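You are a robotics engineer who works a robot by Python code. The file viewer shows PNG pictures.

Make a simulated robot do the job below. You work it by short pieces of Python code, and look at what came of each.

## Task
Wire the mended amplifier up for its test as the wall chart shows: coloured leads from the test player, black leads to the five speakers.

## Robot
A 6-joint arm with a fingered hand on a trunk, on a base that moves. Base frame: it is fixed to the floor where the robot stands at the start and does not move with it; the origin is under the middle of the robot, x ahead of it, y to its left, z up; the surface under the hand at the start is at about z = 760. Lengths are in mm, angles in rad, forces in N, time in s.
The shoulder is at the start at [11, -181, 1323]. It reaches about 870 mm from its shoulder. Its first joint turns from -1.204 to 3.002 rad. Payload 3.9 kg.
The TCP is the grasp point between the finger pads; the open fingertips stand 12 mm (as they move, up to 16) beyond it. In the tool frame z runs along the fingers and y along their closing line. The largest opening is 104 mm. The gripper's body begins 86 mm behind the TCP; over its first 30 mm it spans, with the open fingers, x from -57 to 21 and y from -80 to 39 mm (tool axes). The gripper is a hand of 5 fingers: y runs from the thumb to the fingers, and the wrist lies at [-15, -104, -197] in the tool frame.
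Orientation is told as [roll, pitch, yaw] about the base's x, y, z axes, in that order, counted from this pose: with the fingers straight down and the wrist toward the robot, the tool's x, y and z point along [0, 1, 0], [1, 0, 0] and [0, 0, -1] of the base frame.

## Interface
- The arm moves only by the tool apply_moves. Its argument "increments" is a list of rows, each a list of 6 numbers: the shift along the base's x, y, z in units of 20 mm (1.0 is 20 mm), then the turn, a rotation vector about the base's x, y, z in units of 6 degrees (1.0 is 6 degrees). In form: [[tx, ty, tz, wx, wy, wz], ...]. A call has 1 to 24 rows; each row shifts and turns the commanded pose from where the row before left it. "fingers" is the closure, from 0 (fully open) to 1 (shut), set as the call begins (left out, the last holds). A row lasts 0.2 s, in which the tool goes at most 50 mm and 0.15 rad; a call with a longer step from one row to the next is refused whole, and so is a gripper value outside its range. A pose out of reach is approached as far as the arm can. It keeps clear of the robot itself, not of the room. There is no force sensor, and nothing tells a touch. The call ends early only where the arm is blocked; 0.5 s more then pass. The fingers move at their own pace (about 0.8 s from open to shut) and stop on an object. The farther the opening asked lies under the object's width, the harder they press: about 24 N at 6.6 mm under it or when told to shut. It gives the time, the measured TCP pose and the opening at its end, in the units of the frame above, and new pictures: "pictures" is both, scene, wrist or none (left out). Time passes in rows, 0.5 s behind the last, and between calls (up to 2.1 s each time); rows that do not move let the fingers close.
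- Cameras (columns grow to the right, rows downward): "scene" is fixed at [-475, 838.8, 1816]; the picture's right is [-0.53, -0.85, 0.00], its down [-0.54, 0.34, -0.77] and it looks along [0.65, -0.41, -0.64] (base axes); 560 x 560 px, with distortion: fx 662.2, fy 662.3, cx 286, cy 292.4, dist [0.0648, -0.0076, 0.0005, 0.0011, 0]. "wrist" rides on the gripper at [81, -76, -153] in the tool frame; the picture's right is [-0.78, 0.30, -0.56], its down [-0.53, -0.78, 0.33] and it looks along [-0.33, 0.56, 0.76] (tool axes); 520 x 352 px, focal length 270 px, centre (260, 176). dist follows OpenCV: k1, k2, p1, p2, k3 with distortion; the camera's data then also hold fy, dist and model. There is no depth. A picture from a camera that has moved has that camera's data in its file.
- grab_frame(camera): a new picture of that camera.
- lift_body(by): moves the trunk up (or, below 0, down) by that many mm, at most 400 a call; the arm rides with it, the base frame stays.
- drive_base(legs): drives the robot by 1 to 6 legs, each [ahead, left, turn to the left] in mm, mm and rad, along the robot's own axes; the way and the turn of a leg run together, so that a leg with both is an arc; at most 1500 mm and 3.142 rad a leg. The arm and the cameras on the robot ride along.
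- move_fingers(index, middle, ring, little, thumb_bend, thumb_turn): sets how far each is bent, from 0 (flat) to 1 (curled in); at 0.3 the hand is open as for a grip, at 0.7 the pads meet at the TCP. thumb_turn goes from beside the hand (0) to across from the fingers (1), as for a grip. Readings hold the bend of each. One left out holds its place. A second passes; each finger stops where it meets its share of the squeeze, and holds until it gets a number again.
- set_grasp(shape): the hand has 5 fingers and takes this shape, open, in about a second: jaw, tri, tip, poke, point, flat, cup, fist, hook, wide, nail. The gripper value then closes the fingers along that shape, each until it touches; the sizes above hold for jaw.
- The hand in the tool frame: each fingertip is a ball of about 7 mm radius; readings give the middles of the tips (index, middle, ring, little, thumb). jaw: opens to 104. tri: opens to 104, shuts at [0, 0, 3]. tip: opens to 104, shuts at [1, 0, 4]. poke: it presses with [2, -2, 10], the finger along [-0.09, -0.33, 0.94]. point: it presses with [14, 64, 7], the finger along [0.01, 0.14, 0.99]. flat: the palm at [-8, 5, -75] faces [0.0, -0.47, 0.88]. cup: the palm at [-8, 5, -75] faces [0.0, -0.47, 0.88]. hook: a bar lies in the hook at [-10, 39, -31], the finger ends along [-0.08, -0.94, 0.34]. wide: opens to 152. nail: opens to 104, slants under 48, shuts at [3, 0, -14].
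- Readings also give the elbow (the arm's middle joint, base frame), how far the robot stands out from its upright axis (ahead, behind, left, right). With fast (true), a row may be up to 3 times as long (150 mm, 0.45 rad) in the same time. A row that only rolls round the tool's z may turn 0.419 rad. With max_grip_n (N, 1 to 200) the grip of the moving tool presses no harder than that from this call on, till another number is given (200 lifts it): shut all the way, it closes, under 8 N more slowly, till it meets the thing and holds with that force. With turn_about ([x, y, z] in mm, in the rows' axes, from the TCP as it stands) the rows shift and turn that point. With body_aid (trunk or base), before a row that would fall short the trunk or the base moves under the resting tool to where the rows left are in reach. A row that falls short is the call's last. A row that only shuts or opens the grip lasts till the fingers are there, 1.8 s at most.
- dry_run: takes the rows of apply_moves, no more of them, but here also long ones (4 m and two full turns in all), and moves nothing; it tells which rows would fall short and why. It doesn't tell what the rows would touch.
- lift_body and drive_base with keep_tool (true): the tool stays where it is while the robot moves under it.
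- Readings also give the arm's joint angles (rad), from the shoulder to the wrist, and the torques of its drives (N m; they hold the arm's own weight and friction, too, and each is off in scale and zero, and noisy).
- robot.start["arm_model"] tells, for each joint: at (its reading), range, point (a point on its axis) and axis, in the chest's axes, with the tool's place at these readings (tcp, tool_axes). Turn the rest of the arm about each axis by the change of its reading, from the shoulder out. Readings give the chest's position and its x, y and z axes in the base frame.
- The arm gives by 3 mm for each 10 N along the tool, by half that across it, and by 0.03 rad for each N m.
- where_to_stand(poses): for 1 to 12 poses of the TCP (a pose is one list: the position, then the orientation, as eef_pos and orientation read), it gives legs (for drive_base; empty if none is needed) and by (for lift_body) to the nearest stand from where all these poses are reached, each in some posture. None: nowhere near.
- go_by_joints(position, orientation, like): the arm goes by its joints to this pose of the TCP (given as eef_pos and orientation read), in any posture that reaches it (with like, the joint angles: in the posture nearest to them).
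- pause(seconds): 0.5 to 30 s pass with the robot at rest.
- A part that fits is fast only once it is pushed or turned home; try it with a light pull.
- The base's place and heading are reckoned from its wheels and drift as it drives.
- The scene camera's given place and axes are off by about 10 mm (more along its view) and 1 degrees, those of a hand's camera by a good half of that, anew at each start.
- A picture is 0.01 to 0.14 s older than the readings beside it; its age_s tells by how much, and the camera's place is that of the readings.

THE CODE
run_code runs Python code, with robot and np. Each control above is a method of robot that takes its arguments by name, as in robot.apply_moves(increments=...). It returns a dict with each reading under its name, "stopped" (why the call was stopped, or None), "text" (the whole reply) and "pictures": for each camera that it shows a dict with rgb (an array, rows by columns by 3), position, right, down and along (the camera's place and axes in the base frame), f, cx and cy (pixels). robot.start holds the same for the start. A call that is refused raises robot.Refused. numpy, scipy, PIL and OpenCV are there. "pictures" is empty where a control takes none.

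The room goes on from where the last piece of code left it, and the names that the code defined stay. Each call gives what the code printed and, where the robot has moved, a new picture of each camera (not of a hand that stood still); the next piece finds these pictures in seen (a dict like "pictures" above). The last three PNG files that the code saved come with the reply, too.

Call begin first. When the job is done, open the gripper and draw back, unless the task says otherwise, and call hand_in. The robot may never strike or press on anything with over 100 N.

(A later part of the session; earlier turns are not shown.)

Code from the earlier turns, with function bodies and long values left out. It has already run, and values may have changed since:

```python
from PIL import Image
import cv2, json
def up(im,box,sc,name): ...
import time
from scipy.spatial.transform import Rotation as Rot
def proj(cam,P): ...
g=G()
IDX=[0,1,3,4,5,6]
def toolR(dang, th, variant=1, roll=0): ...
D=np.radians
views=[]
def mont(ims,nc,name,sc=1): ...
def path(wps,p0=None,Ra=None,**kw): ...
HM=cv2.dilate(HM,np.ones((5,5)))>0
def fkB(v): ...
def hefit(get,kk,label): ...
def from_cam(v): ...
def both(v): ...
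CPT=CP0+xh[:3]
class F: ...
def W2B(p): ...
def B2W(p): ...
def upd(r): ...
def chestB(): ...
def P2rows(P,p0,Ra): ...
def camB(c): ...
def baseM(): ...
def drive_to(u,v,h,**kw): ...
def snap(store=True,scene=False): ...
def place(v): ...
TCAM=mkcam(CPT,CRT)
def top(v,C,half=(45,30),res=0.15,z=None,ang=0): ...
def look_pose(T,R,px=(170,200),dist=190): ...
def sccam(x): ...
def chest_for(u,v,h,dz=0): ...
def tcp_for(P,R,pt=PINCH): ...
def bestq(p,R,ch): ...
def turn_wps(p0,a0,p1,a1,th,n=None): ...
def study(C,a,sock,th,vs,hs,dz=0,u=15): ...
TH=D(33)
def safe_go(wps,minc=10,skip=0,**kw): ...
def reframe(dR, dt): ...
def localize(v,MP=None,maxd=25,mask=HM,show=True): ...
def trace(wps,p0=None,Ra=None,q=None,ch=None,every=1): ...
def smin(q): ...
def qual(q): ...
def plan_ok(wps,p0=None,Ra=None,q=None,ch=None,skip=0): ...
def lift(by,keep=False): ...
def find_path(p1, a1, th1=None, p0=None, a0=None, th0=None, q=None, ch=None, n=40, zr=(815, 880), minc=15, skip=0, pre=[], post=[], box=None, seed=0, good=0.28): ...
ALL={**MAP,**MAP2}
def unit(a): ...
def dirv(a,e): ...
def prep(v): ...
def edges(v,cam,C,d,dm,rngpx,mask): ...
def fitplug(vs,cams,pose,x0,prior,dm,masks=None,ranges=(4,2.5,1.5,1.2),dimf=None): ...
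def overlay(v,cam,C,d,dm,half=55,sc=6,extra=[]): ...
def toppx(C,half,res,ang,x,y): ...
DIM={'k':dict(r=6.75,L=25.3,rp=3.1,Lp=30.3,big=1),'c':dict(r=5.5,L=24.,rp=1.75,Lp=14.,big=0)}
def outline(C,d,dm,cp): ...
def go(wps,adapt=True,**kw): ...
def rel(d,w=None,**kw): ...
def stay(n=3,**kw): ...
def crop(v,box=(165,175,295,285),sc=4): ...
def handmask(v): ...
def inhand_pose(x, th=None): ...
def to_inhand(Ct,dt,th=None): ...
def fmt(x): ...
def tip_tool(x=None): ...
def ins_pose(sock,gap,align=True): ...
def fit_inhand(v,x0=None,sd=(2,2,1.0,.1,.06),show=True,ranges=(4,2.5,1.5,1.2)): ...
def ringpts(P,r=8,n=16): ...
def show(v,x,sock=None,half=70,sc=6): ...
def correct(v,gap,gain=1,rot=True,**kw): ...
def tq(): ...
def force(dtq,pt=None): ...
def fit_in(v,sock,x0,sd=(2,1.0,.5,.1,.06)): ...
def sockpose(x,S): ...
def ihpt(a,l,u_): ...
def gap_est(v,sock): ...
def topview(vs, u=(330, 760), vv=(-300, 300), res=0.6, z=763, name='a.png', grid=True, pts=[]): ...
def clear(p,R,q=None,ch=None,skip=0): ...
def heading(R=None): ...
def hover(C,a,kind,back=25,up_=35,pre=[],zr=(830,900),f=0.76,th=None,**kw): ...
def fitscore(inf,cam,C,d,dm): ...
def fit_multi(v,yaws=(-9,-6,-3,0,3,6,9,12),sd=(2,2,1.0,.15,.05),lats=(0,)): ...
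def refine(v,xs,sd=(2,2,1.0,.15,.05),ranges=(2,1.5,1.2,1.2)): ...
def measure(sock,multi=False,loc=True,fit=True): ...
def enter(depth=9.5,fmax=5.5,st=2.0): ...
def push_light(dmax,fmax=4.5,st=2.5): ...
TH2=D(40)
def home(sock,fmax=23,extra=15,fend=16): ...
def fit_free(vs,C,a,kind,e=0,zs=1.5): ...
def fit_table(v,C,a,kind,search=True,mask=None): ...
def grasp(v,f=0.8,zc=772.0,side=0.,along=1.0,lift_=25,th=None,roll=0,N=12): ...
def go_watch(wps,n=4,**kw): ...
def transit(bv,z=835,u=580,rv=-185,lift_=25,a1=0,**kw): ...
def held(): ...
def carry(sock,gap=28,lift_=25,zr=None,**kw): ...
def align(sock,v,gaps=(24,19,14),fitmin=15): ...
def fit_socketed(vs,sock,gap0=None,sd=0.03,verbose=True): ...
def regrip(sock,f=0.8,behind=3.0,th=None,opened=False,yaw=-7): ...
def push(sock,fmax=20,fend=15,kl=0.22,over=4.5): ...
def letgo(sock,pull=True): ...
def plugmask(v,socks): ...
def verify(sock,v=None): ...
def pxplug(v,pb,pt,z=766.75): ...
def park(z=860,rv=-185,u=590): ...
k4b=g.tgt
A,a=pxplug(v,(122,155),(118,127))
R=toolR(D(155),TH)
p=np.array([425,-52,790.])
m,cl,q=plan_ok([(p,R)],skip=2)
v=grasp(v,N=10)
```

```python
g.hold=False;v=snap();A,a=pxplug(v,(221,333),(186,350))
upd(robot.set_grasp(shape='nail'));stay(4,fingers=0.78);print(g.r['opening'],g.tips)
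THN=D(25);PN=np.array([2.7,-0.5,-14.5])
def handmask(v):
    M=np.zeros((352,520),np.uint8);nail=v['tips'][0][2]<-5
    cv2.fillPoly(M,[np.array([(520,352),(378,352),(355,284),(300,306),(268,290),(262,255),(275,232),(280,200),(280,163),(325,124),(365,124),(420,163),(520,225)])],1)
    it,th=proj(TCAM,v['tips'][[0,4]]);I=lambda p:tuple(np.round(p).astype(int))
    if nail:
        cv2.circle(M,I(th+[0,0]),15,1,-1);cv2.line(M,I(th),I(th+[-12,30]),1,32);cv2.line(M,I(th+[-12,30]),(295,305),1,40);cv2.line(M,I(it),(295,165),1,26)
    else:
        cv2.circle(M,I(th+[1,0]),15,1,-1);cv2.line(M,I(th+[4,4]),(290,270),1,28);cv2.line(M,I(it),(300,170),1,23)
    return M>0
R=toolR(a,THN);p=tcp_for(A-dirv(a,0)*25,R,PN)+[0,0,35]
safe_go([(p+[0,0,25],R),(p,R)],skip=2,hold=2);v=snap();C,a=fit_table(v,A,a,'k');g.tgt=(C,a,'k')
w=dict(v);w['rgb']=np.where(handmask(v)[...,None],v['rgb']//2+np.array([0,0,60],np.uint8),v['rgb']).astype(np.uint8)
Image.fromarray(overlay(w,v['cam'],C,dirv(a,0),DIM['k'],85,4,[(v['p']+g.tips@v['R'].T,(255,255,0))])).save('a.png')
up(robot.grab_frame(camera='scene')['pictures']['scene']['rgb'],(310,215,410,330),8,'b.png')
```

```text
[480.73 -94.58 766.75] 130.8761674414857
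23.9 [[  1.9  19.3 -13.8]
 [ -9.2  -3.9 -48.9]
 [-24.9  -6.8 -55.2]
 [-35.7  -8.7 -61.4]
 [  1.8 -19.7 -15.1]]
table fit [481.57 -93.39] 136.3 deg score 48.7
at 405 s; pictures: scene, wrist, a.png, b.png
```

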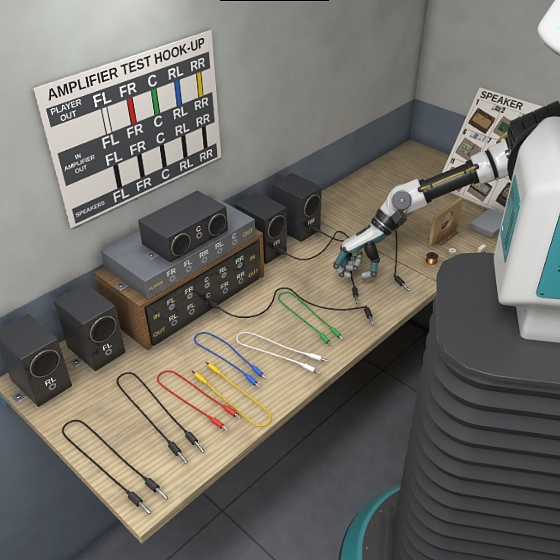

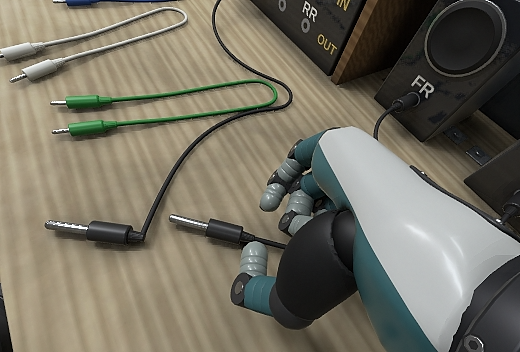

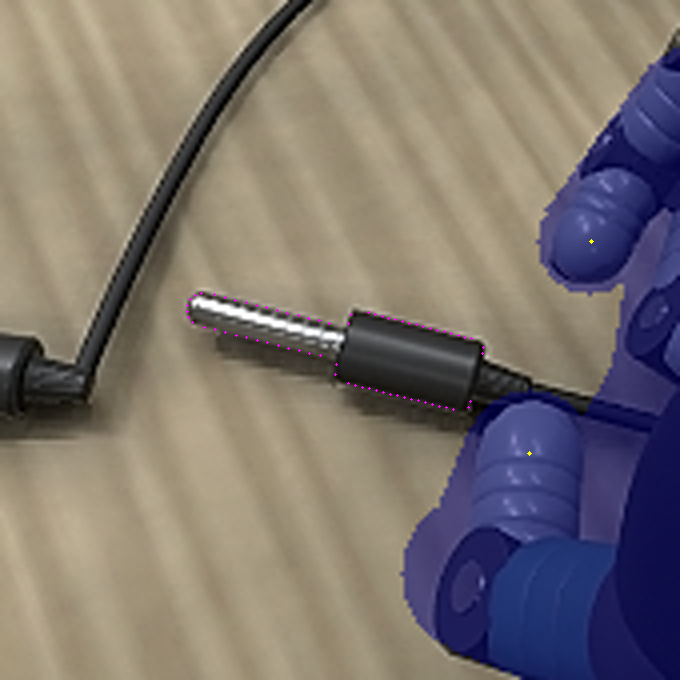

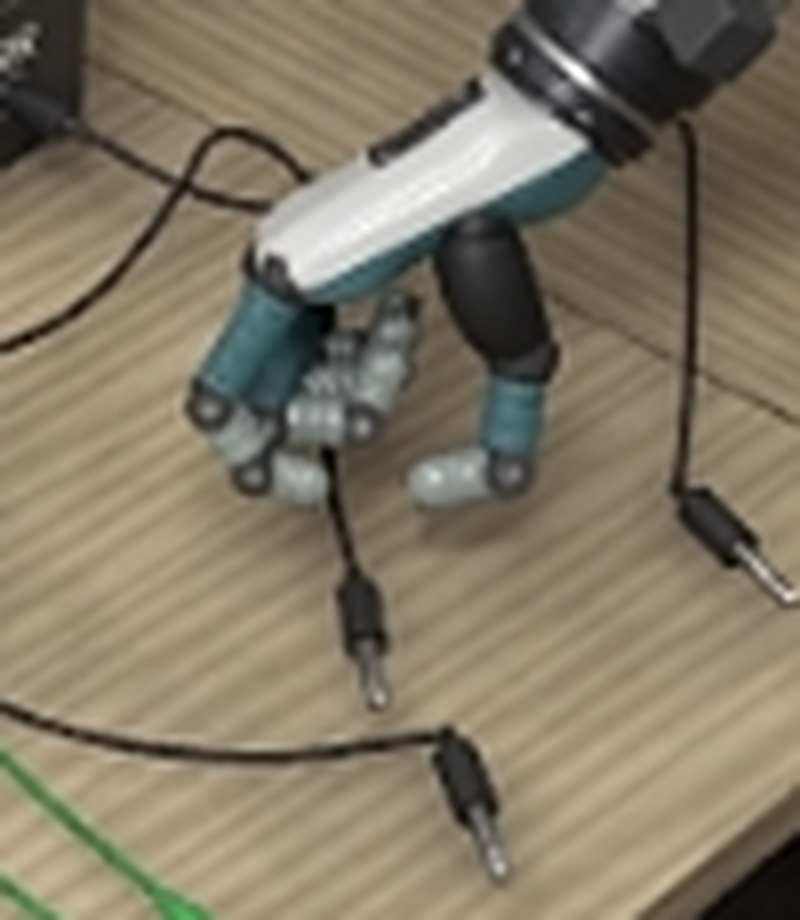

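```python
C,a,kind=g.tgt;g.dm=DIM[kind];R=toolR(a,THN);w=Rot.from_matrix(R@g.cR.T).as_rotvec()
tg=C-dirv(a,0)*0.5-R@PN;d=tg-v['p'];zt=(v['p'][2]+g.cp[2])/2;hz=(R@PN)[2]
rel([d[0],d[1],760+22-hz-zt],w,step=12,hold=1);va=snap();C2,a2=fit_table(va,C,a,kind,search=False)
d=C2-dirv(a,0)*0.5-R@PN-va['p'];print(d);rel([d[0],d[1],-7],step=5);T=tq()
for i in range(7):
    rel([0,0,-1.5],tol=7);w_=snap();f=force(tq()-T,PN);print('tip h cmd %.1f meas %.1f'%(g.cp[2]+hz-760,w_['p'][2]+hz-760),f,g.tips[[0,4]].ravel())
    if f[2]>3: break
v1=snap();stay(8,fingers=1,max_grip_n=6);v2=snap();print(g.r['opening'],g.tips[[0,4]].ravel(),v2['p'][2]+hz-760)
sc2=robot.grab_frame(camera='scene')['pictures']['scene']['rgb']
rel([0,0,24],step=8,hold=2);v3=snap();print(g.r['opening'],g.tips[[0,4]].ravel())
mont([crop(w,(180,170,310,290)) for w in (v1,v2,v3)],3,'a.png')
sc3=robot.grab_frame(camera='scene')['pictures']['scene']['rgb']
mont([cv2.resize(i[255:325,325:395],None,fx=9,fy=9,interpolation=cv2.INTER_CUBIC) for i in (sc2,sc3)],2,'b.png')
```

```text
table fit [481.4  -95.06] 136.1 deg score 34.4
[ -1.15  -0.12 -14.3 ]
tip h cmd 13.7 meas 14.2 [-0.67 -0.04  0.99] [  1.9  19.3 -13.8   1.8 -19.7 -15.1]
tip h cmd 12.2 meas 11.4 [-0.39 -0.47  1.22] [  1.9  19.3 -13.8   1.8 -19.7 -15.1]
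tip h cmd 10.7 meas 10.2 [-0.16  0.15 -0.25] [  1.9  19.3 -13.8   1.8 -19.7 -15.1]
tip h cmd 9.2 meas 8.8 [ 0.13  0.39 -0.51] [  1.9  19.3 -13.8   1.8 -19.7 -15.1]
tip h cmd 7.7 meas 8.4 [-0.73 -0.84  3.34] [  1.9  19.3 -13.8   1.8 -19.7 -15.1]
10.2 [  4.1  11.1 -13.6   3.1 -13.2 -15.5] 7.832392767467013
10.8 [  2.9  11.3 -13.1   3.1 -13.5 -15.8]
at 413 s; pictures: scene, wrist, a.png, b.png
```

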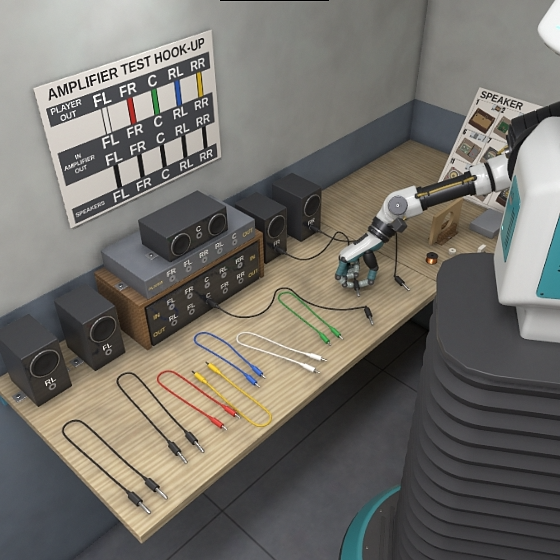

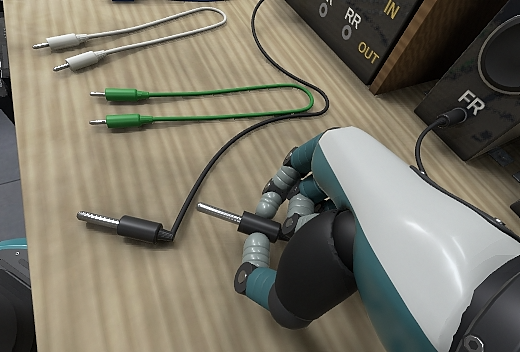

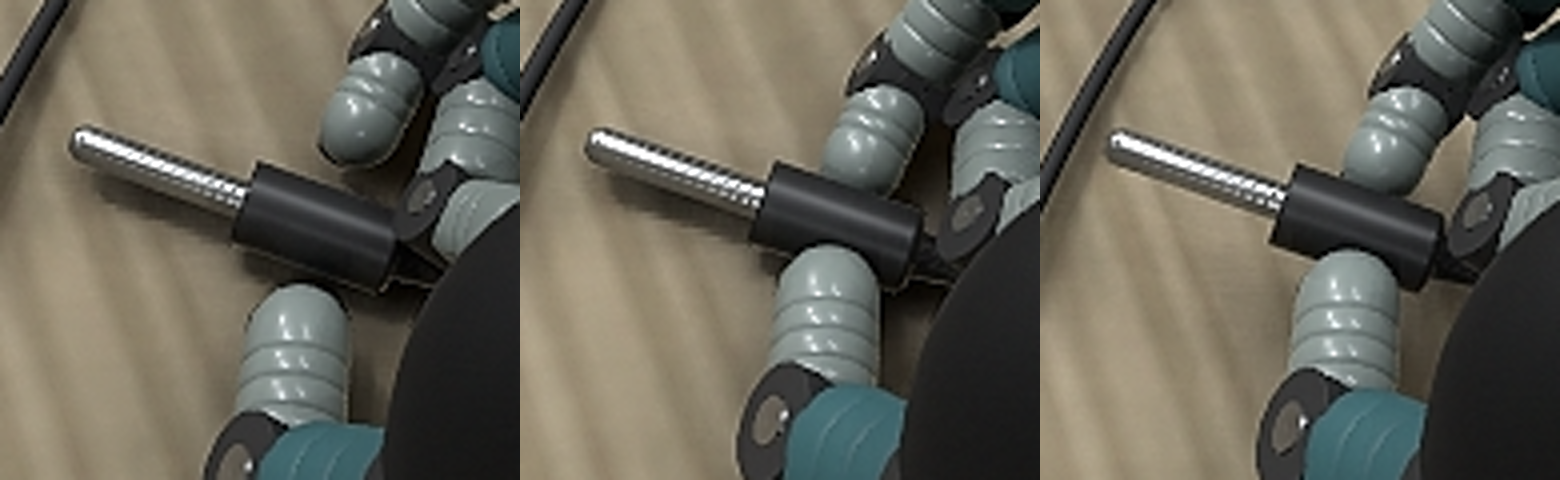

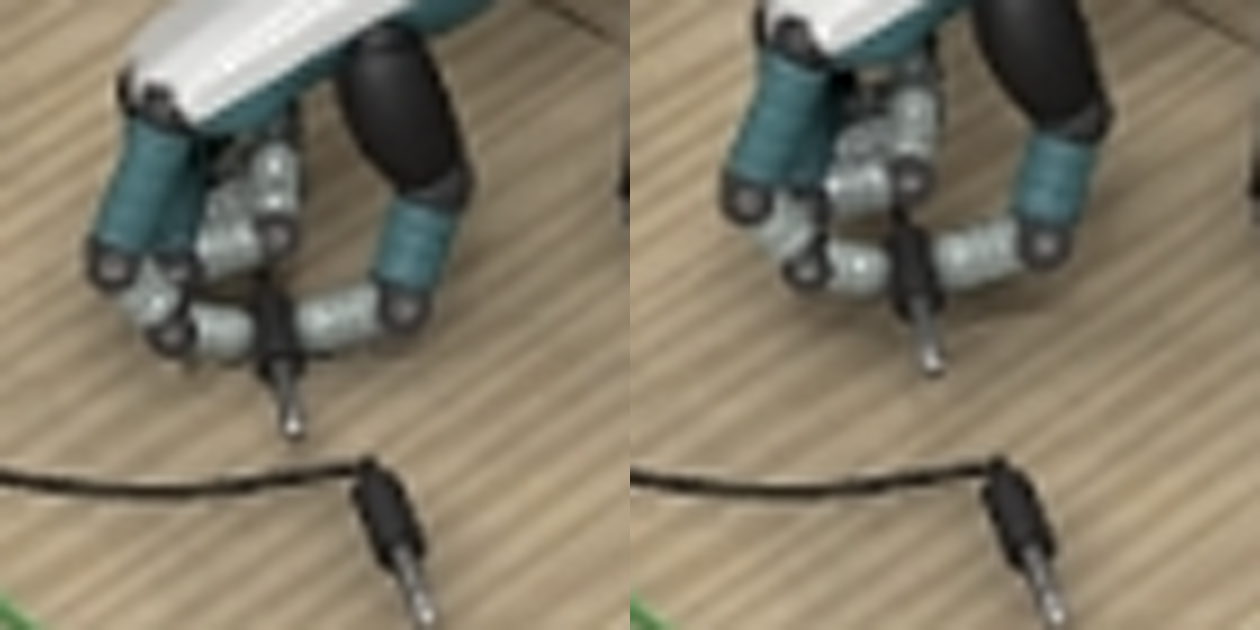

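```python
TH=THN;PINCH=PN.copy();g.hold=True
def tcp_for(P,R,pt=None): return np.array(P,float)-R@(PINCH if pt is None else pt)
zz=(v1['p'][2]+v2['p'][2])/2;p=v2['p'].copy();x0=to_inhand(v2['R'].T@(C2-p),v2['R'].T@dirv(a2,0));x0[2]+=p[2]-zz;print(fmt(x0),to_inhand(PN,np.ones(3)*.5)[:3])
g.ih0=x0.copy();g.ih=fit_multi(v2);print(fmt(g.ih));g.ih=fit_multi(v3);print(fmt(g.ih))
Image.fromarray(show(v3,g.ih,None,55,6)).save('a.png')
stay(2,max_grip_n=9,fingers=1)
def go_watch(wps,n=4,**kw):
    P=path(wps,step=20,rstep=0.1);ims=[]
    for i in range(0,len(P),n):
        go(P[i:i+n],step=21,rstep=0.11,**kw);v=snap(False);ims.append(crop(v,(185,180,295,270),2))
        sep=abs(g.tips[0][1]-g.tips[4][1]);print('   ',g.p.round(0),'%.0f'%np.degrees(heading()),g.tips[[0,4]].ravel(),g.r['opening'])
        if sep<15: mont(ims,6,'c.png');raise RuntimeError('lost it')
    mont(ims,6,'c.png')
def transit(bv,z=815,u=585,rv=-185,lift_=15,a1=0,**kw):
    b=baseM();wps=find_path([u,b[1]+rv,z],a1,pre=[(g.cp+[0,0,lift_],g.cR)] if lift_ else [],skip=2,minc=12,zr=(795,max(850,z+20)),**kw);go_watch(wps)
    if bv is not None: drive_to(15,bv,0.6)
transit(None)
```

```text
C [-3.11  0.58 12.92] yaw -0.2 pitch -0.0 [-3.68  0.5  14.28]
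multi score 25.5 C [-2.31  0.7  12.91] yaw 0.3 pitch -1.8
C [-2.31  0.66 12.81] yaw 0.0 pitch -2.3
multi score 25.4 C [-2.62  1.21 12.91] yaw 0.3 pitch -0.1
C [-2.74  1.23 12.95] yaw -0.5 pitch -1.8
path q 0.35 (41.4, 6, 5) [array([480., -92., 792.]), array([ 515., -112.,  800.]), array([ 550., -132.,  807.]), array([ 585., -153.,  815.])]
    [ 494. -101.  795.] 119 [  2.9  11.3 -13.1   3.4 -13.  -15.9] 9.6
    [ 511. -110.  798.] 97 [  4.1  10.6 -13.7   2.8 -14.  -15.2] 9.5
    [ 528. -118.  803.] 74 [  4.1  10.6 -13.7   2.8 -14.  -15.2] 9.5
    [ 545. -131.  805.] 51 [  4.1  10.6 -13.7   2.8 -14.  -15.2] 9.5
    [ 564. -139.  810.] 28 [  2.2  11.1 -13.2   2.9 -12.3 -16.2] 9.1
    [ 581. -149.  813.] 6 [  2.2  11.1 -13.2   2.9 -12.3 -16.2] 9.0
    [ 586. -153.  814.] 0 [  2.2  11.1 -13.2   2.9 -12.3 -16.2] 9.0
at 422 s; pictures: scene, wrist, a.png, c.png
```

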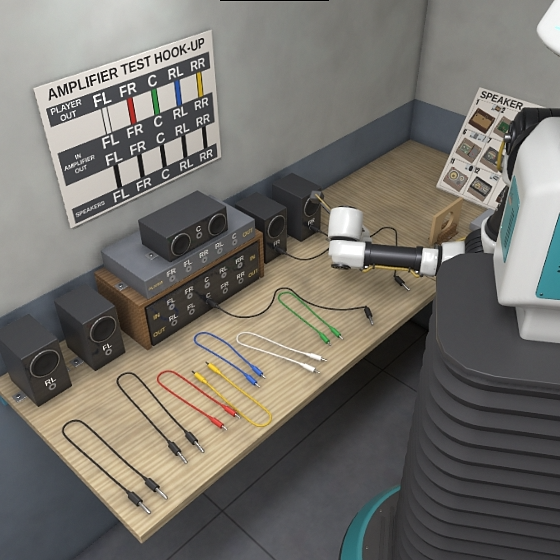

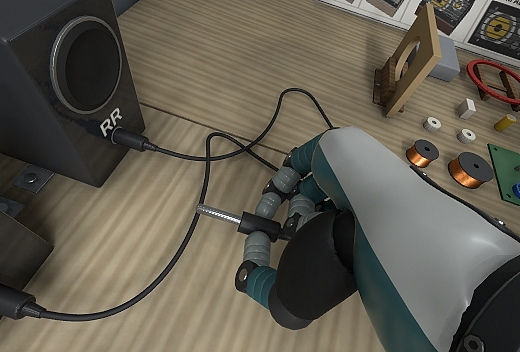

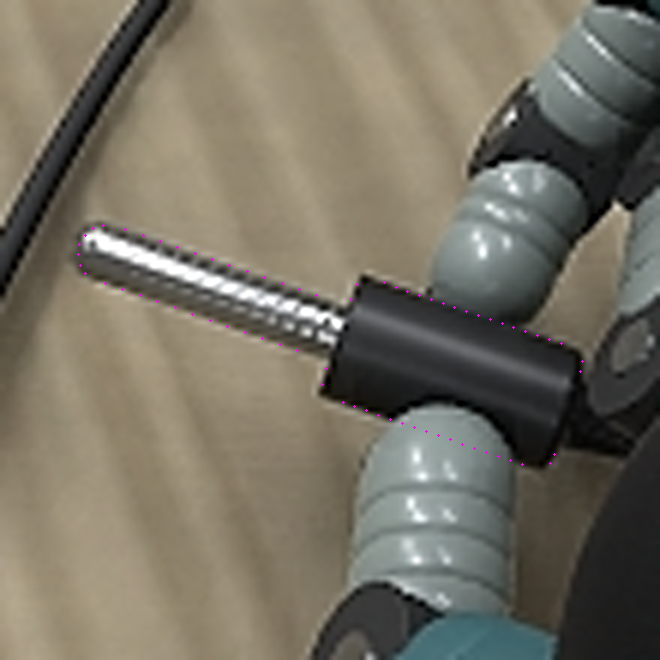

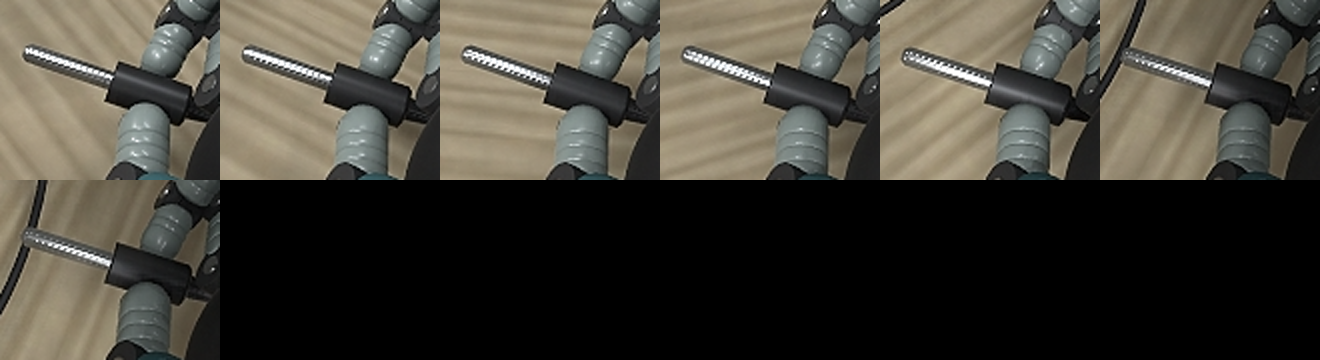

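```python
g.roll=D(12)
def ins_pose(sock,gap,align=False):
    R=toolR(0,TH,1,g.roll)
    if align:
        d=R@inhand_pose(g.ih)[1];w=np.cross(d,[1,0,0]);R=Rot.from_rotvec(w).as_matrix()@R
    return ALL[sock]-[gap,0,0]-R@tip_tool(),R
drive_to(15,334,0.6);stay(2);held();localize(snap())
v=carry('OUT_FR')
p,R=ins_pose('OUT_FR',-12,True);print('camera at full entry',p+R@CPT,'knuckle',p+R@[2,-44,-28])
v=align('OUT_FR',v)
up(robot.grab_frame(camera='scene')['pictures']['scene']['rgb'],(170,220,290,340),7,'b.png')
```

```text
base [ 13.81 343.35   0.59] tcp [580.1  149.03 813.13]
loc 5 rings shift [-1.48  1.53] 0.10 deg res 0.06 view dev [-0.    0.    0.81] vs cmd [-0.1   3.21 -0.02] [-0.08 -0.13 -0.07]
multi score 26.1 C [-1.19  2.58 12.91] yaw 1.1 pitch -0.0
C [-1.07  2.47 12.73] yaw 1.0 pitch -0.5 tipz 12.4 sc 29 | rings ['OUT_FR', 'OUT_RR', 'IN_C', 'IN_RL', 'IN_RR'] 0.10 tip-sock [-26.35   5.48   0.97] dir 0.7 -0.2 | p-cmd [ 0.13  1.71 -0.41] op 8.7
camera at full entry [667.32 179.71 966.04] knuckle [653.2  181.98 813.79]
C [-1.11  2.56 12.92] yaw 0.6 pitch -0.3 tipz 12.7 sc 27 | rings ['OUT_FR', 'OUT_RR', 'IN_C', 'IN_RL', 'IN_RR'] 0.14 tip-sock [-24.32  -0.27   0.43] dir -0.2 0.2 | p-cmd [-0.4   1.49 -0.3 ] op 8.7
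C [-1.1   2.53 12.85] yaw 0.7 pitch -0.2 tipz 12.7 sc 29 | rings ['OUT_FR', 'OUT_RR', 'IN_C', 'IN_RL', 'IN_RR'] 0.09 tip-sock [-20.41  -0.31   0.05] dir -0.1 0.3 | p-cmd [-1.85  1.13 -0.26] op 8.7
C [-1.08  2.46 12.64] yaw 0.9 pitch -0.4 tipz 12.4 sc 29 | rings ['OUT_FR', 'OUT_RR', 'IN_C', 'IN_RL', 'IN_RR', 'P_RL'] 0.15 tip-sock [-14.72  -0.02  -0.38] dir 0.1 0.1 | p-cmd [-1.93  1.06 -0.3 ] op 8.7
C [-1.1   2.52 12.8 ] yaw 0.7 pitch -0.3 tipz 12.6 sc 0 | rings ['IN_RL', 'IN_RR', 'P_RL'] 0.11 tip-sock [-3.78 -0.14  0.46] dir -0.2 0.2 | p-cmd [-1.63  1.16  0.18] op 9.2
at 432 s; pictures: scene, wrist, a.png, b.png
```

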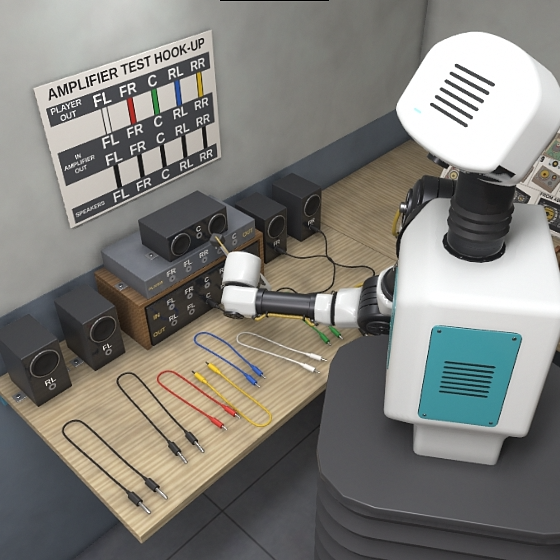

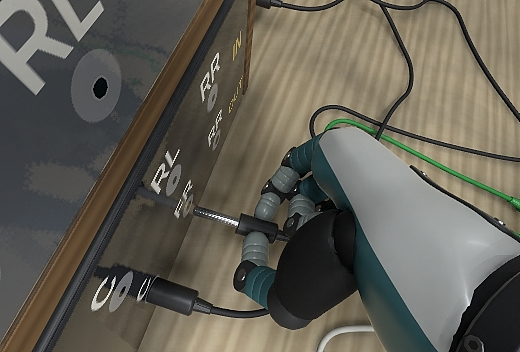

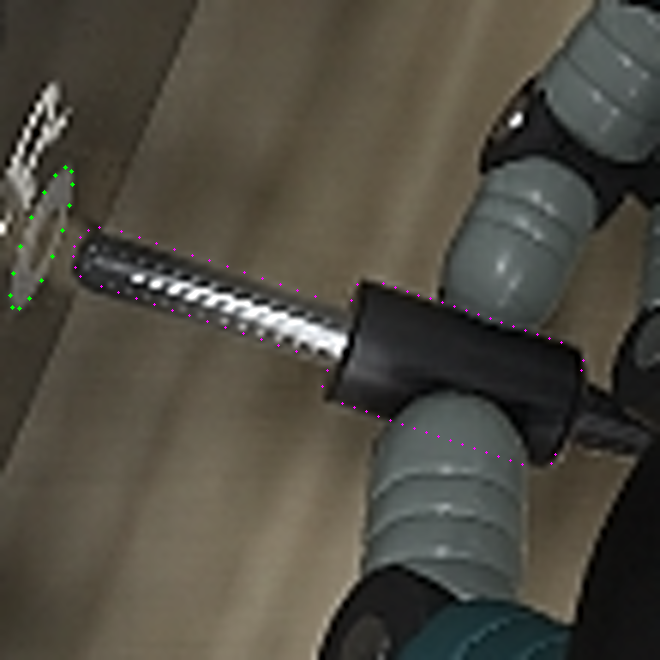

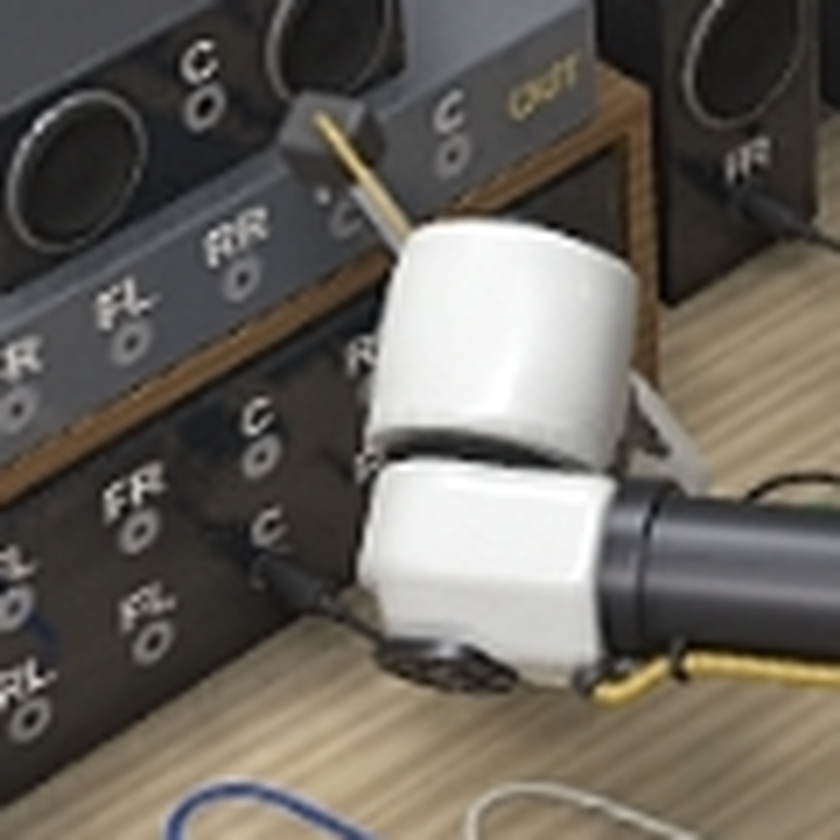

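```python
PT_=np.array([0.4,0.0,3.2])
def to_tip(sock,gap,yaw=-7,roll=0,th=None):
    th=TH2 if th is None else th
    stay(3,fingers=0.78);g.hold=False
    rel([-22,0,22],step=8);rel([-28,0,30],step=15)
    upd(robot.set_grasp(shape='tip'));stay(4,fingers=0.8,max_grip_n=200)
    R=toolR(D(yaw),th,1,roll);p=ALL[sock]-[gap+g.dm['L']/2+3+12,0,-13]-R@PT_
    safe_go([(p+[-15,0,15],R),(p,R)],skip=2,minc=3,step=12,hold=2)
def finish(sock,**kw):
    regrip(sock,opened=True,**kw);push(sock);letgo(sock);x,im=verify(sock);g.ims[-1]=im;mont(g.ims,3,'c.png')
    if x[0]<0.8: g.done[sock]='x';print('DONE',sock)
    return x
f=enter(depth=11.5,fmax=4)
if np.linalg.norm(f)>4 and g.dep<8: raise RuntimeError('blocked early')
to_tip('OUT_FR',g.dm['Lp']-g.dep)
x=finish('OUT_FR')
```

```text
depth -0.5 F [-1.53  0.73  1.15] p-cmd [-1.34  0.69 -0.08]
 depth 1.5 F [-1.6   0.77  1.18] p-cmd [-1.71  0.46  0.95]
 depth 3.5 F [-3.98  0.    1.41] p-cmd [-2.12  0.45  0.1 ]
Traceback (most recent call last):
  File "code67", line 15, in <module>
    if np.linalg.norm(f)>4 and g.dep<8: raise RuntimeError('blocked early')
                                        ^^^^^^^^^^^^^^^^^^^^^^^^^^^^^^^^^^^
RuntimeError: blocked early
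at 438 s; pictures: scene, wrist, b.png
```

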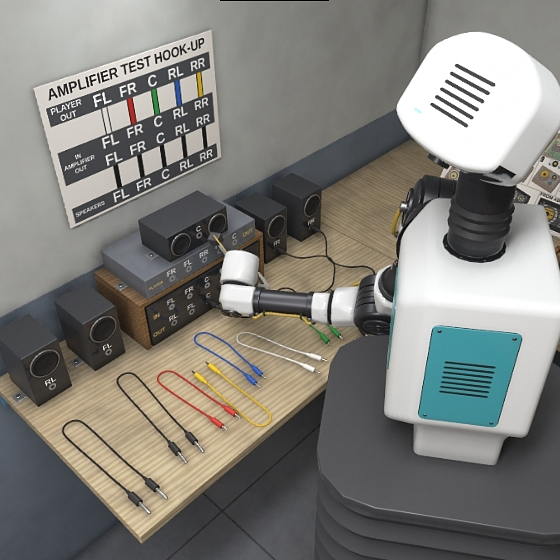

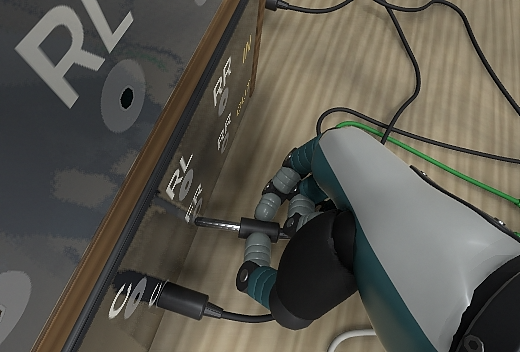

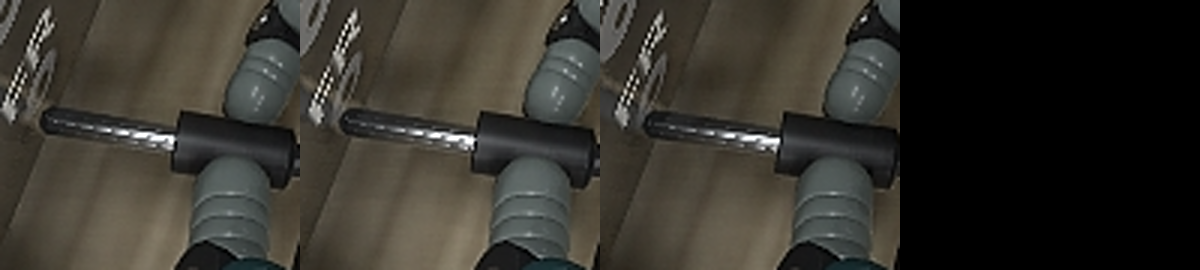

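```python
rel([-24,0,0],step=6,hold=2);print(g.tips[[0,4]].ravel(),g.r['opening'])
v=snap()
for yw,pt in [(9,0),(5,-8),(0,-15),(12,5)]:
    xs=g.ih.copy();xs[3]=D(yw);xs[4]=D(pt)
    x=refine(v,xs,sd=(3,3,1,.3,.3),ranges=(4,3,2,1.5,1.2,1.2));print(fmt(x),v['score'])
Image.fromarray(show(v,x,'OUT_FR',60,6)).save('a.png')
for w in views[-7:]: print(w['tips'][[0,4]].ravel())
```

```text
[  4.8   9.8 -13.6   2.4 -12.9 -14.5] 6.7
C [-1.9   1.68 12.85] yaw 10.0 pitch -2.3 9.61434620667157
C [-2.88  3.32 12.56] yaw 3.9 pitch -9.6 11.898869830786584
C [-3.37  4.17 12.28] yaw -0.4 pitch -14.5 8.685210529867526
C [-1.73 -4.04 -5.96] yaw 6.7 pitch -2.9 14.632936490838286
[  4.5  10.  -13.9   4.4 -14.4 -15.6]
[  4.5  10.  -13.9   4.4 -14.4 -15.6]
[  4.5  10.  -13.9   4.4 -14.4 -15.6]
[  3.2   9.8 -13.1   2.3 -13.2 -16.3]
[  3.2   9.8 -13.1   2.3 -13.2 -16.3]
[  3.2   9.8 -13.1   2.3 -12.5 -15.5]
[  4.8   9.8 -13.6   2.4 -12.9 -14.5]
at 439 s; pictures: scene, wrist, a.png
```

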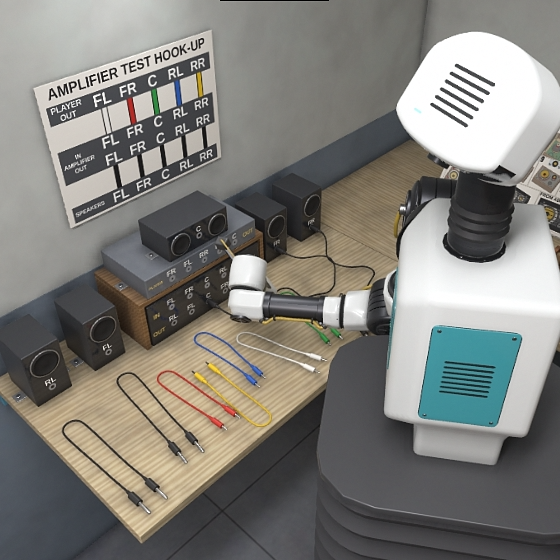

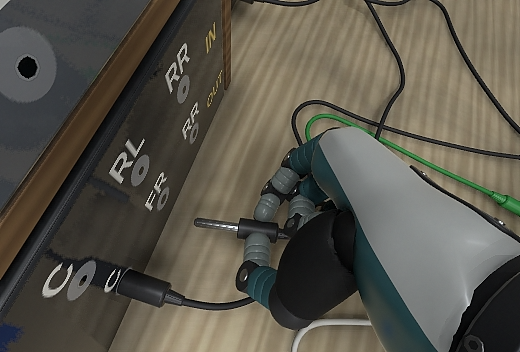

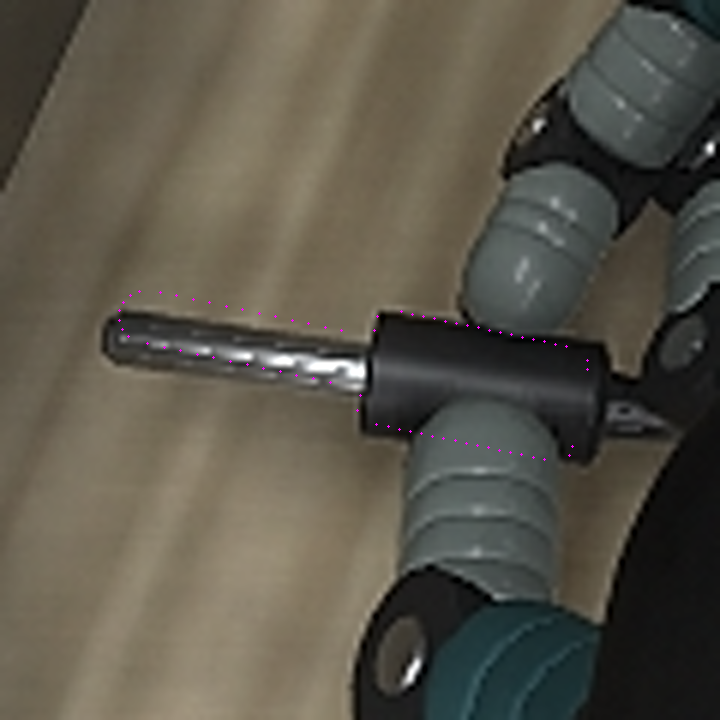

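```python
def fitplug(vs,cams,pose,x0,prior,dm,masks=None,ranges=(4,2.5,1.5,1.2),dimf=None):
    x=np.array(x0,float);masks=masks or [HM]*len(vs);df=dimf or (lambda x:dm)
    for rg in ranges:
        E=[edges(v,c,*pose(x),df(x),rg,m) for v,c,m in zip(vs,cams,masks)];fs=max(1,rg)
        def raw(x): return np.concatenate([((proj(c,outline(*pose(x),df(x),c['position'])[0])-e)*n2).sum(1)*w/0.2 for c,(e,n2,w,tag) in zip(cams,E)])
        for it in range(4):
            r=raw(x);pr=prior(x);J=np.zeros((len(r)+len(pr),len(x)))
            if it%2==0:
                for k in range(len(x)):
                    y=x.copy();y[k]+=1e-4;J[:,k]=np.r_[raw(y)-r,prior(y)-pr]/1e-4
                J0=J
            sc=fs*(2.5 if it==0 else 1);W=np.r_[1/np.sqrt(1+(r/sc)**2),np.ones(len(pr))];Jw=J0*W[:,None]
            H=Jw.T@Jw;x=x-np.linalg.solve(H+1e-4*np.diag(np.diag(H))+1e-2*np.eye(len(x)),Jw.T@(np.r_[r,pr]*W))
    e=raw(x);w=np.concatenate([a[2] for a in E])
    return x,dict(med=np.median(np.abs(e[w>0.3]/w[w>0.3]))*0.2 if (w>0.3).any() else 9,n=int((w>0.3).sum()),E=E,jac=Jw)
def gradim(v):
    if 'G' not in v:
        I=cv2.GaussianBlur(v['rgb'].astype(np.float32),(0,0),0.7);v['G']=(cv2.Sobel(I,-1,1,0)/8,cv2.Sobel(I,-1,0,1)/8)
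    return v['G']
def gscore(v,cam,C,d,dm,mask,shifts):
    P,N,tag=outline(C,d,dm,cam['position']);uv=proj(cam,P);n2=unit(proj(cam,P+0.3*N)-uv);gx,gy=gradim(v)
    Q=(uv[None]+shifts[:,None]).astype(np.float32)
    G=cv2.remap(gx,Q[...,0],Q[...,1],cv2.INTER_LINEAR)*n2[None,:,0,None]+cv2.remap(gy,Q[...,0],Q[...,1],cv2.INTER_LINEAR)*n2[None,:,1,None]
    L=G.mean(-1);M=np.sqrt(L**2+3*((G-L[...,None])**2).mean(-1))
    ok=cv2.remap((~mask).astype(np.uint8),Q[...,0],Q[...,1],cv2.INTER_NEAREST)
    return (np.tanh(M/12)*ok*np.array([1,.8,2,2.5,2.5])[tag]).sum(1)
SH=np.array([(a,b) for a in np.arange(-6,6.1,.75) for b in np.arange(-6,6.1,.75)])
def fit_multi(v,sd=(2,3,1.0,.2,.05),verbose=True):
    x0=g.ih0.copy();M=handmask(v);mid=to_inhand((v['tips'][0]+v['tips'][4])/2,np.ones(3)*.5);c=[]
    for yw in np.arange(-20,20.1,1.5):
        xs=x0.copy();xs[3]=D(yw);xs[1]=mid[1];C,d=inhand_pose(xs);sc=gscore(v,TCAM,C,d,g.dm,M,SH);k=sc.argmax()
        J=np.array([proj(TCAM,inhand_pose(xs+e)[0])[0]-proj(TCAM,C)[0] for e in np.eye(5)[:2]]).T;xs[:2]+=np.linalg.solve(J,SH[k]);c.append((sc[k],xs))
    c.sort(key=lambda a:-a[0]);best=None
    for sc,xs in c[:4]:
        x=refine(v,xs,sd)
        if best is None or v['score']>best[0]: best=(v['score'],x)
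    v['score']=best[0]
    if verbose: print('multi score %.1f'%best[0],fmt(best[1]))
    return best[1]
def refine(v,xs,sd=(2,3,1.0,.2,.05),ranges=(2,1.5,1.2)):
    x0=g.ih0
    x,inf=fitplug([v],[TCAM],inhand_pose,xs,lambda x:(x-x0)/sd,g.dm,[handmask(v)],ranges=ranges)
    v['score']=fitscore(inf,TCAM,*inhand_pose(x),g.dm);return x
t0=time.time();x=fit_multi(v);print(time.time()-t0);print(fmt(fit_multi(v,sd=(2,3,1,.2,.3))))
ims=[show(v,x,'OUT_FR',55,4)]
for w in views[-6:-1]:
    x=fit_multi(w);ims.append(show(w,x,'OUT_FR',55,4))
mont(ims,3,'a.png')
```

```text
multi score 28.9 C [-2.91  3.54 11.82] yaw 7.7 pitch -9.5
0.4822723865509033
multi score 29.1 C [-2.93  3.79 12.39] yaw 7.4 pitch -10.2
C [-2.93  3.79 12.39] yaw 7.4 pitch -10.2
multi score 28.6 C [-1.09  2.48 12.68] yaw 0.9 pitch -0.3
multi score 24.7 C [-1.36  2.46 12.47] yaw 1.8 pitch -0.5
multi score 28.4 C [-2.59  3.17 12.03] yaw 7.5 pitch -7.1
multi score 28.2 C [-2.59  3.16 11.91] yaw 7.8 pitch -7.2
multi score 25.4 C [-3.44  3.01 12.  ] yaw 8.3 pitch -7.6
at 439 s; pictures: a.png
```

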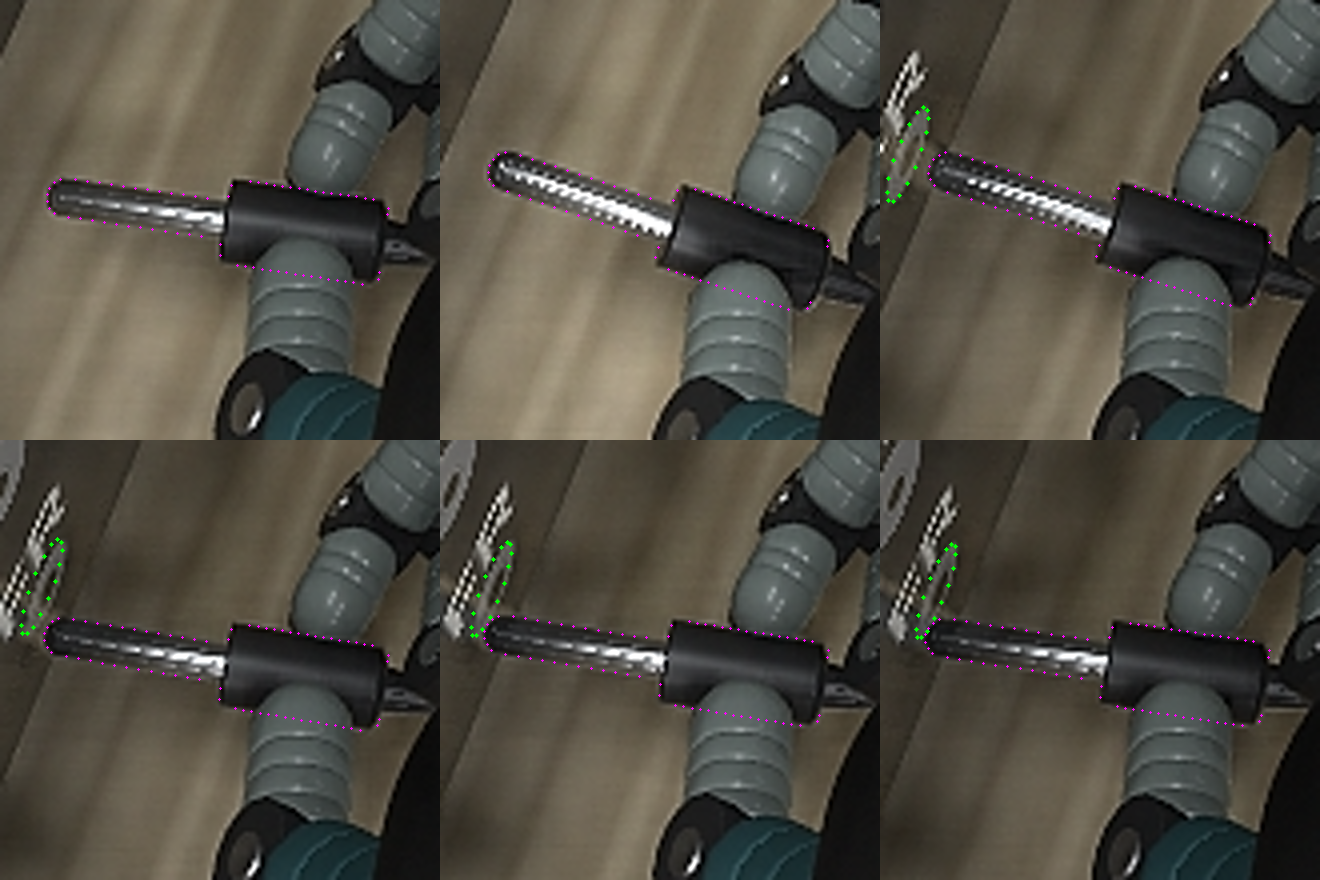

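```python
def measure(sock,multi=True,loc=True,fit=True,sd=(2,3,1.0,.2,.12)):
    v=snap()
    x=(fit_multi(v,sd,False) if multi else refine(v,g.ih,sd)) if fit else g.ih
    M=handmask(v).astype(np.uint8);C,d=inhand_pose(x)
    a,b=proj(TCAM,[C-d*20,tip_tool(x)]);cv2.line(M,tuple(np.round(a).astype(int)),tuple(np.round(b).astype(int)),1,13)
    MP={n:P for n,P in ALL.items() if n not in g.done}
    o=localize(v,MP,mask=(M>0)|HM|plugmask(v,g.done),show=False,maxd=12) if loc else None
    p,R=(v['pm'],v['Rm']) if o else (v['p'],v['R'])
    tip=p+R@tip_tool(x)-ALL[sock];dd=R@d
    v['x']=x;v['tip']=tip;v['dir']=dd
    print(fmt(x),'tipz %.1f sc %.0f'%(to_inhand(tip_tool(x),np.ones(3)*.5)[2],v.get('score',0)),'| rings',len(o or []),'%.2f'%v.get('res',0),'tip-sock',tip,'dir %.1f %.1f'%(np.degrees(np.arctan2(dd[1],dd[0])),np.degrees(np.arcsin(dd[2]))))
    return v
def shifted(xa,xb):
    a,b=proj(TCAM,[tip_tool(xa),tip_tool(xb)]);return np.linalg.norm(a-b)
def align(sock,gaps=(22,17,12),fitmin=15,last=3.0,maxit=9):
    xs=[];vs=[];cum=np.zeros(3);i=0
    for it in range(maxit):
        held();v=measure(sock)
        if v['score']<fitmin: Image.fromarray(show(v,v['x'],sock,55,6)).save('a.png');raise RuntimeError('poor fit')
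        if np.degrees(np.arccos(v['dir'][0]))>2.2:
            g.ih=v['x'];correct(v,max(gaps[0],-v['tip'][0]));xs=[];vs=[];i=0;continue
        if xs and shifted(v['x'],g.ih)>1.0: xs=[];print(' plug shifted in hand')
        xs.append(v['x']);g.ih=np.mean(xs,0);vs.append((v,cum.copy()))
        est=np.mean([w.get('pm',w['p'])+w.get('Rm',w['R'])@tip_tool()-ALL[sock]+cum-c for w,c in vs],0)
        i+=1;nxt=gaps[i] if i<len(gaps) else last
        d=-est-[nxt,0,0];rel(d,step=6,hold=1);cum+=d
        if nxt==last:
            T=tq();v=snap();x=fit_multi(v,(2,3,1.0,.2,.12),False);sh=shifted(x,g.ih);print(' last check: shift %.1f px score %.0f'%(sh,v['score']))
            Image.fromarray(show(v,g.ih,sock,55,6)).save('a.png')
            if sh<1.5: g.dep=-last;g.T0=(T+np.mean([w['tq'][IDX] for w,c in vs[-1:]],0))/2;return v
            rel([-9,0,0],step=6,hold=1);cum+=[-9,0,0];xs=[];i=len(gaps)-1
    raise RuntimeError('no steady alignment')
def enter(depth=11.5,fmax=4.5,first=3.0,st=2.5):
    ims=[];s_=first-g.dep
    while g.dep<depth-0.1:
        s_=min(s_,depth-g.dep);rel([s_,0,0],step=3,tol=8,rtol=4);g.dep+=s_;v=snap();f=force(tq()-g.T0);s_=st
        print(' depth %.1f'%g.dep,'F',f,'p-cmd',v['p']-g.cp);ims.append(crop(v,(185,180,285,270),3))
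        if np.linalg.norm(f)>fmax: break
    mont(ims,5,'b.png');return f
stay(4,max_grip_n=14,fingers=1);g.ih0[4]=D(-9);g.ih0[2]=12.5
v=align('OUT_FR');f=enter()
```

```text
C [-2.61  3.62 11.77] yaw 6.2 pitch -9.7 tipz 4.5 sc 30 | rings 5 0.11 tip-sock [-22.42   5.61  -6.33] dir 7.2 -7.9
C [-2.67  3.58 11.7 ] yaw 6.3 pitch -9.3 tipz 4.8 sc 30 | rings 5 0.09 tip-sock [-22.93   1.16   0.46] dir 0.0 0.4
C [-2.57  3.68 11.81] yaw 6.0 pitch -9.8 tipz 4.5 sc 31 | rings 5 0.09 tip-sock [-17.37  -1.22  -0.48] dir -0.0 -0.2
C [-2.61  3.66 11.75] yaw 6.1 pitch -9.6 tipz 4.6 sc 30 | rings 5 0.09 tip-sock [-12.16  -0.61   0.1 ] dir -0.0 0.0
 last check: shift 0.3 px score 27
 depth 3.0 F [-0.07 -0.05 -0.35] p-cmd [-1.21  1.04  0.76]
 depth 5.5 F [-0.15 -0.12 -0.02] p-cmd [-1.9   1.71 -0.06]
 depth 8.0 F [-0.83  0.14  0.53] p-cmd [-1.54  0.37 -0.21]
 depth 10.5 F [-3.87  0.3   1.49] p-cmd [-2.97  1.12  0.89]
 depth 11.5 F [-4.54  0.22  1.71] p-cmd [-3.52  1.14  0.89]
at 446 s; pictures: scene, wrist, a.png, b.png
```

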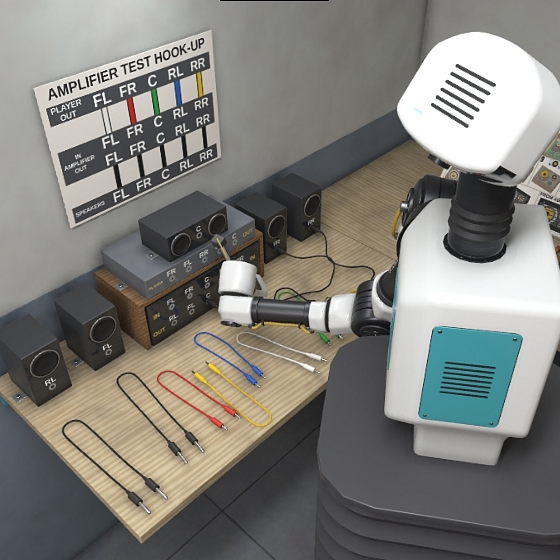

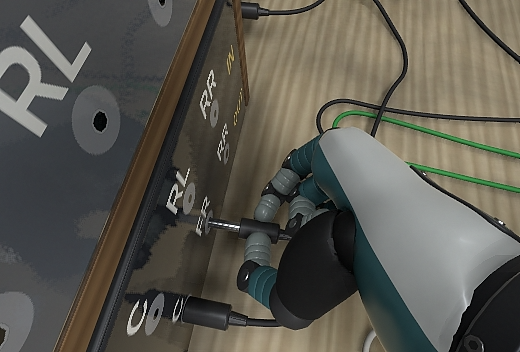

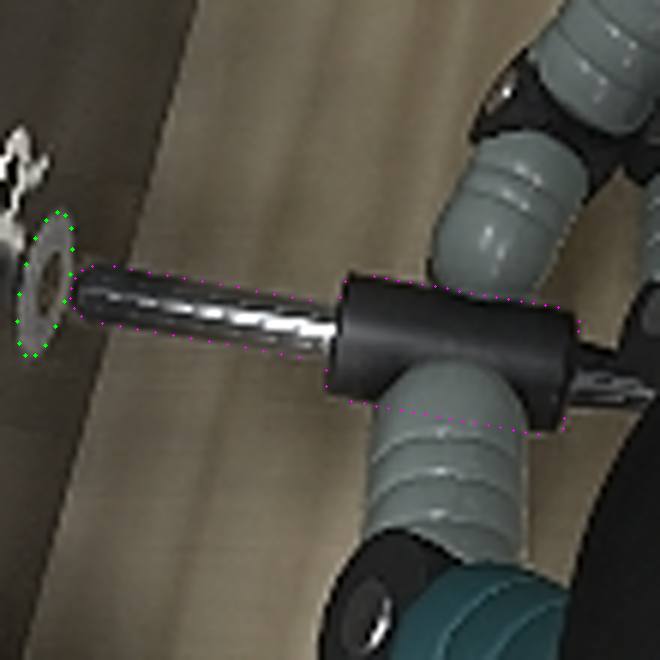

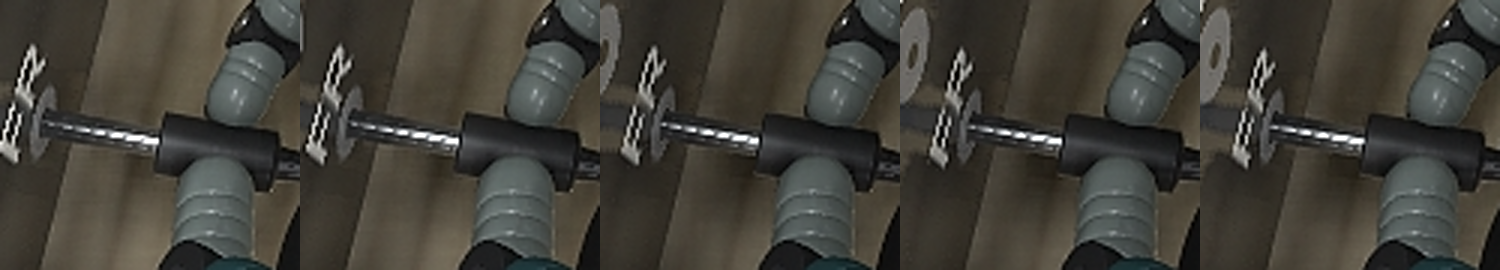

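```python
rel([-1,0,0]);to_tip('OUT_FR',20.5)
x=finish('OUT_FR')
```

```text
gap 21.5 yaw 3.0 pitch 3.4 [ 0.03 -0.64  0.01] score 36 next best 22 at 13.3
 regrip op 6.5 [ 2.1  6.9  3.4  0.8 -5.8  0.5] move [ 13.    -2.59 -13.53] [-1.5   0.28  6.37]
  adv 3.5 moved 0.4 lat [0. 0.] F [-4.88 -0.13  0.4 ] [ 1.   7.5  2.6  0.8 -5.8  0.5]
  adv 6.5 moved 1.2 lat [-0.03  0.09] F [-9.39  2.04  1.52] [ 1.   7.5  2.6 -0.4 -4.5  1.1]
  adv 8.5 moved 3.5 lat [0.42 0.42] F [-11.85   1.95   3.46] [ 1.   7.5  2.6 -0.3 -3.7  0.9]
  pull [ 2.17 -1.07  0.7 ]
at [655.57 143.58 798.63] err [-1.72  1.16  4.3 ] [ 0.02 -0.28 -0.04]
Traceback (most recent call last):
  File "code57", line 42, in letgo
    print('  pull',f);rel([1,0,0]);stay(4,fingers=0.77);rel([-20,0,14],hold=1);v=snap();xs=fit_socketed([v],sock,sd=0.02)
                      ~~~^^^^^^^^^
  File "code30", line 12, in rel
    return go([(g.cp+np.array(d,float),R)],**kw)
  File "code30", line 4, in go
    r=_go(wps,**kw)
  File "code15", line 18, in go
    print('at',g.p,'err',e,er); g.lastcmd=Q[-1]; sync(); raise RuntimeError('off plan')
                                                         ^^^^^^^^^^^^^^^^^^^^^^^^^^^^^^
RuntimeError: off plan
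at 463 s; pictures: scene, wrist
```

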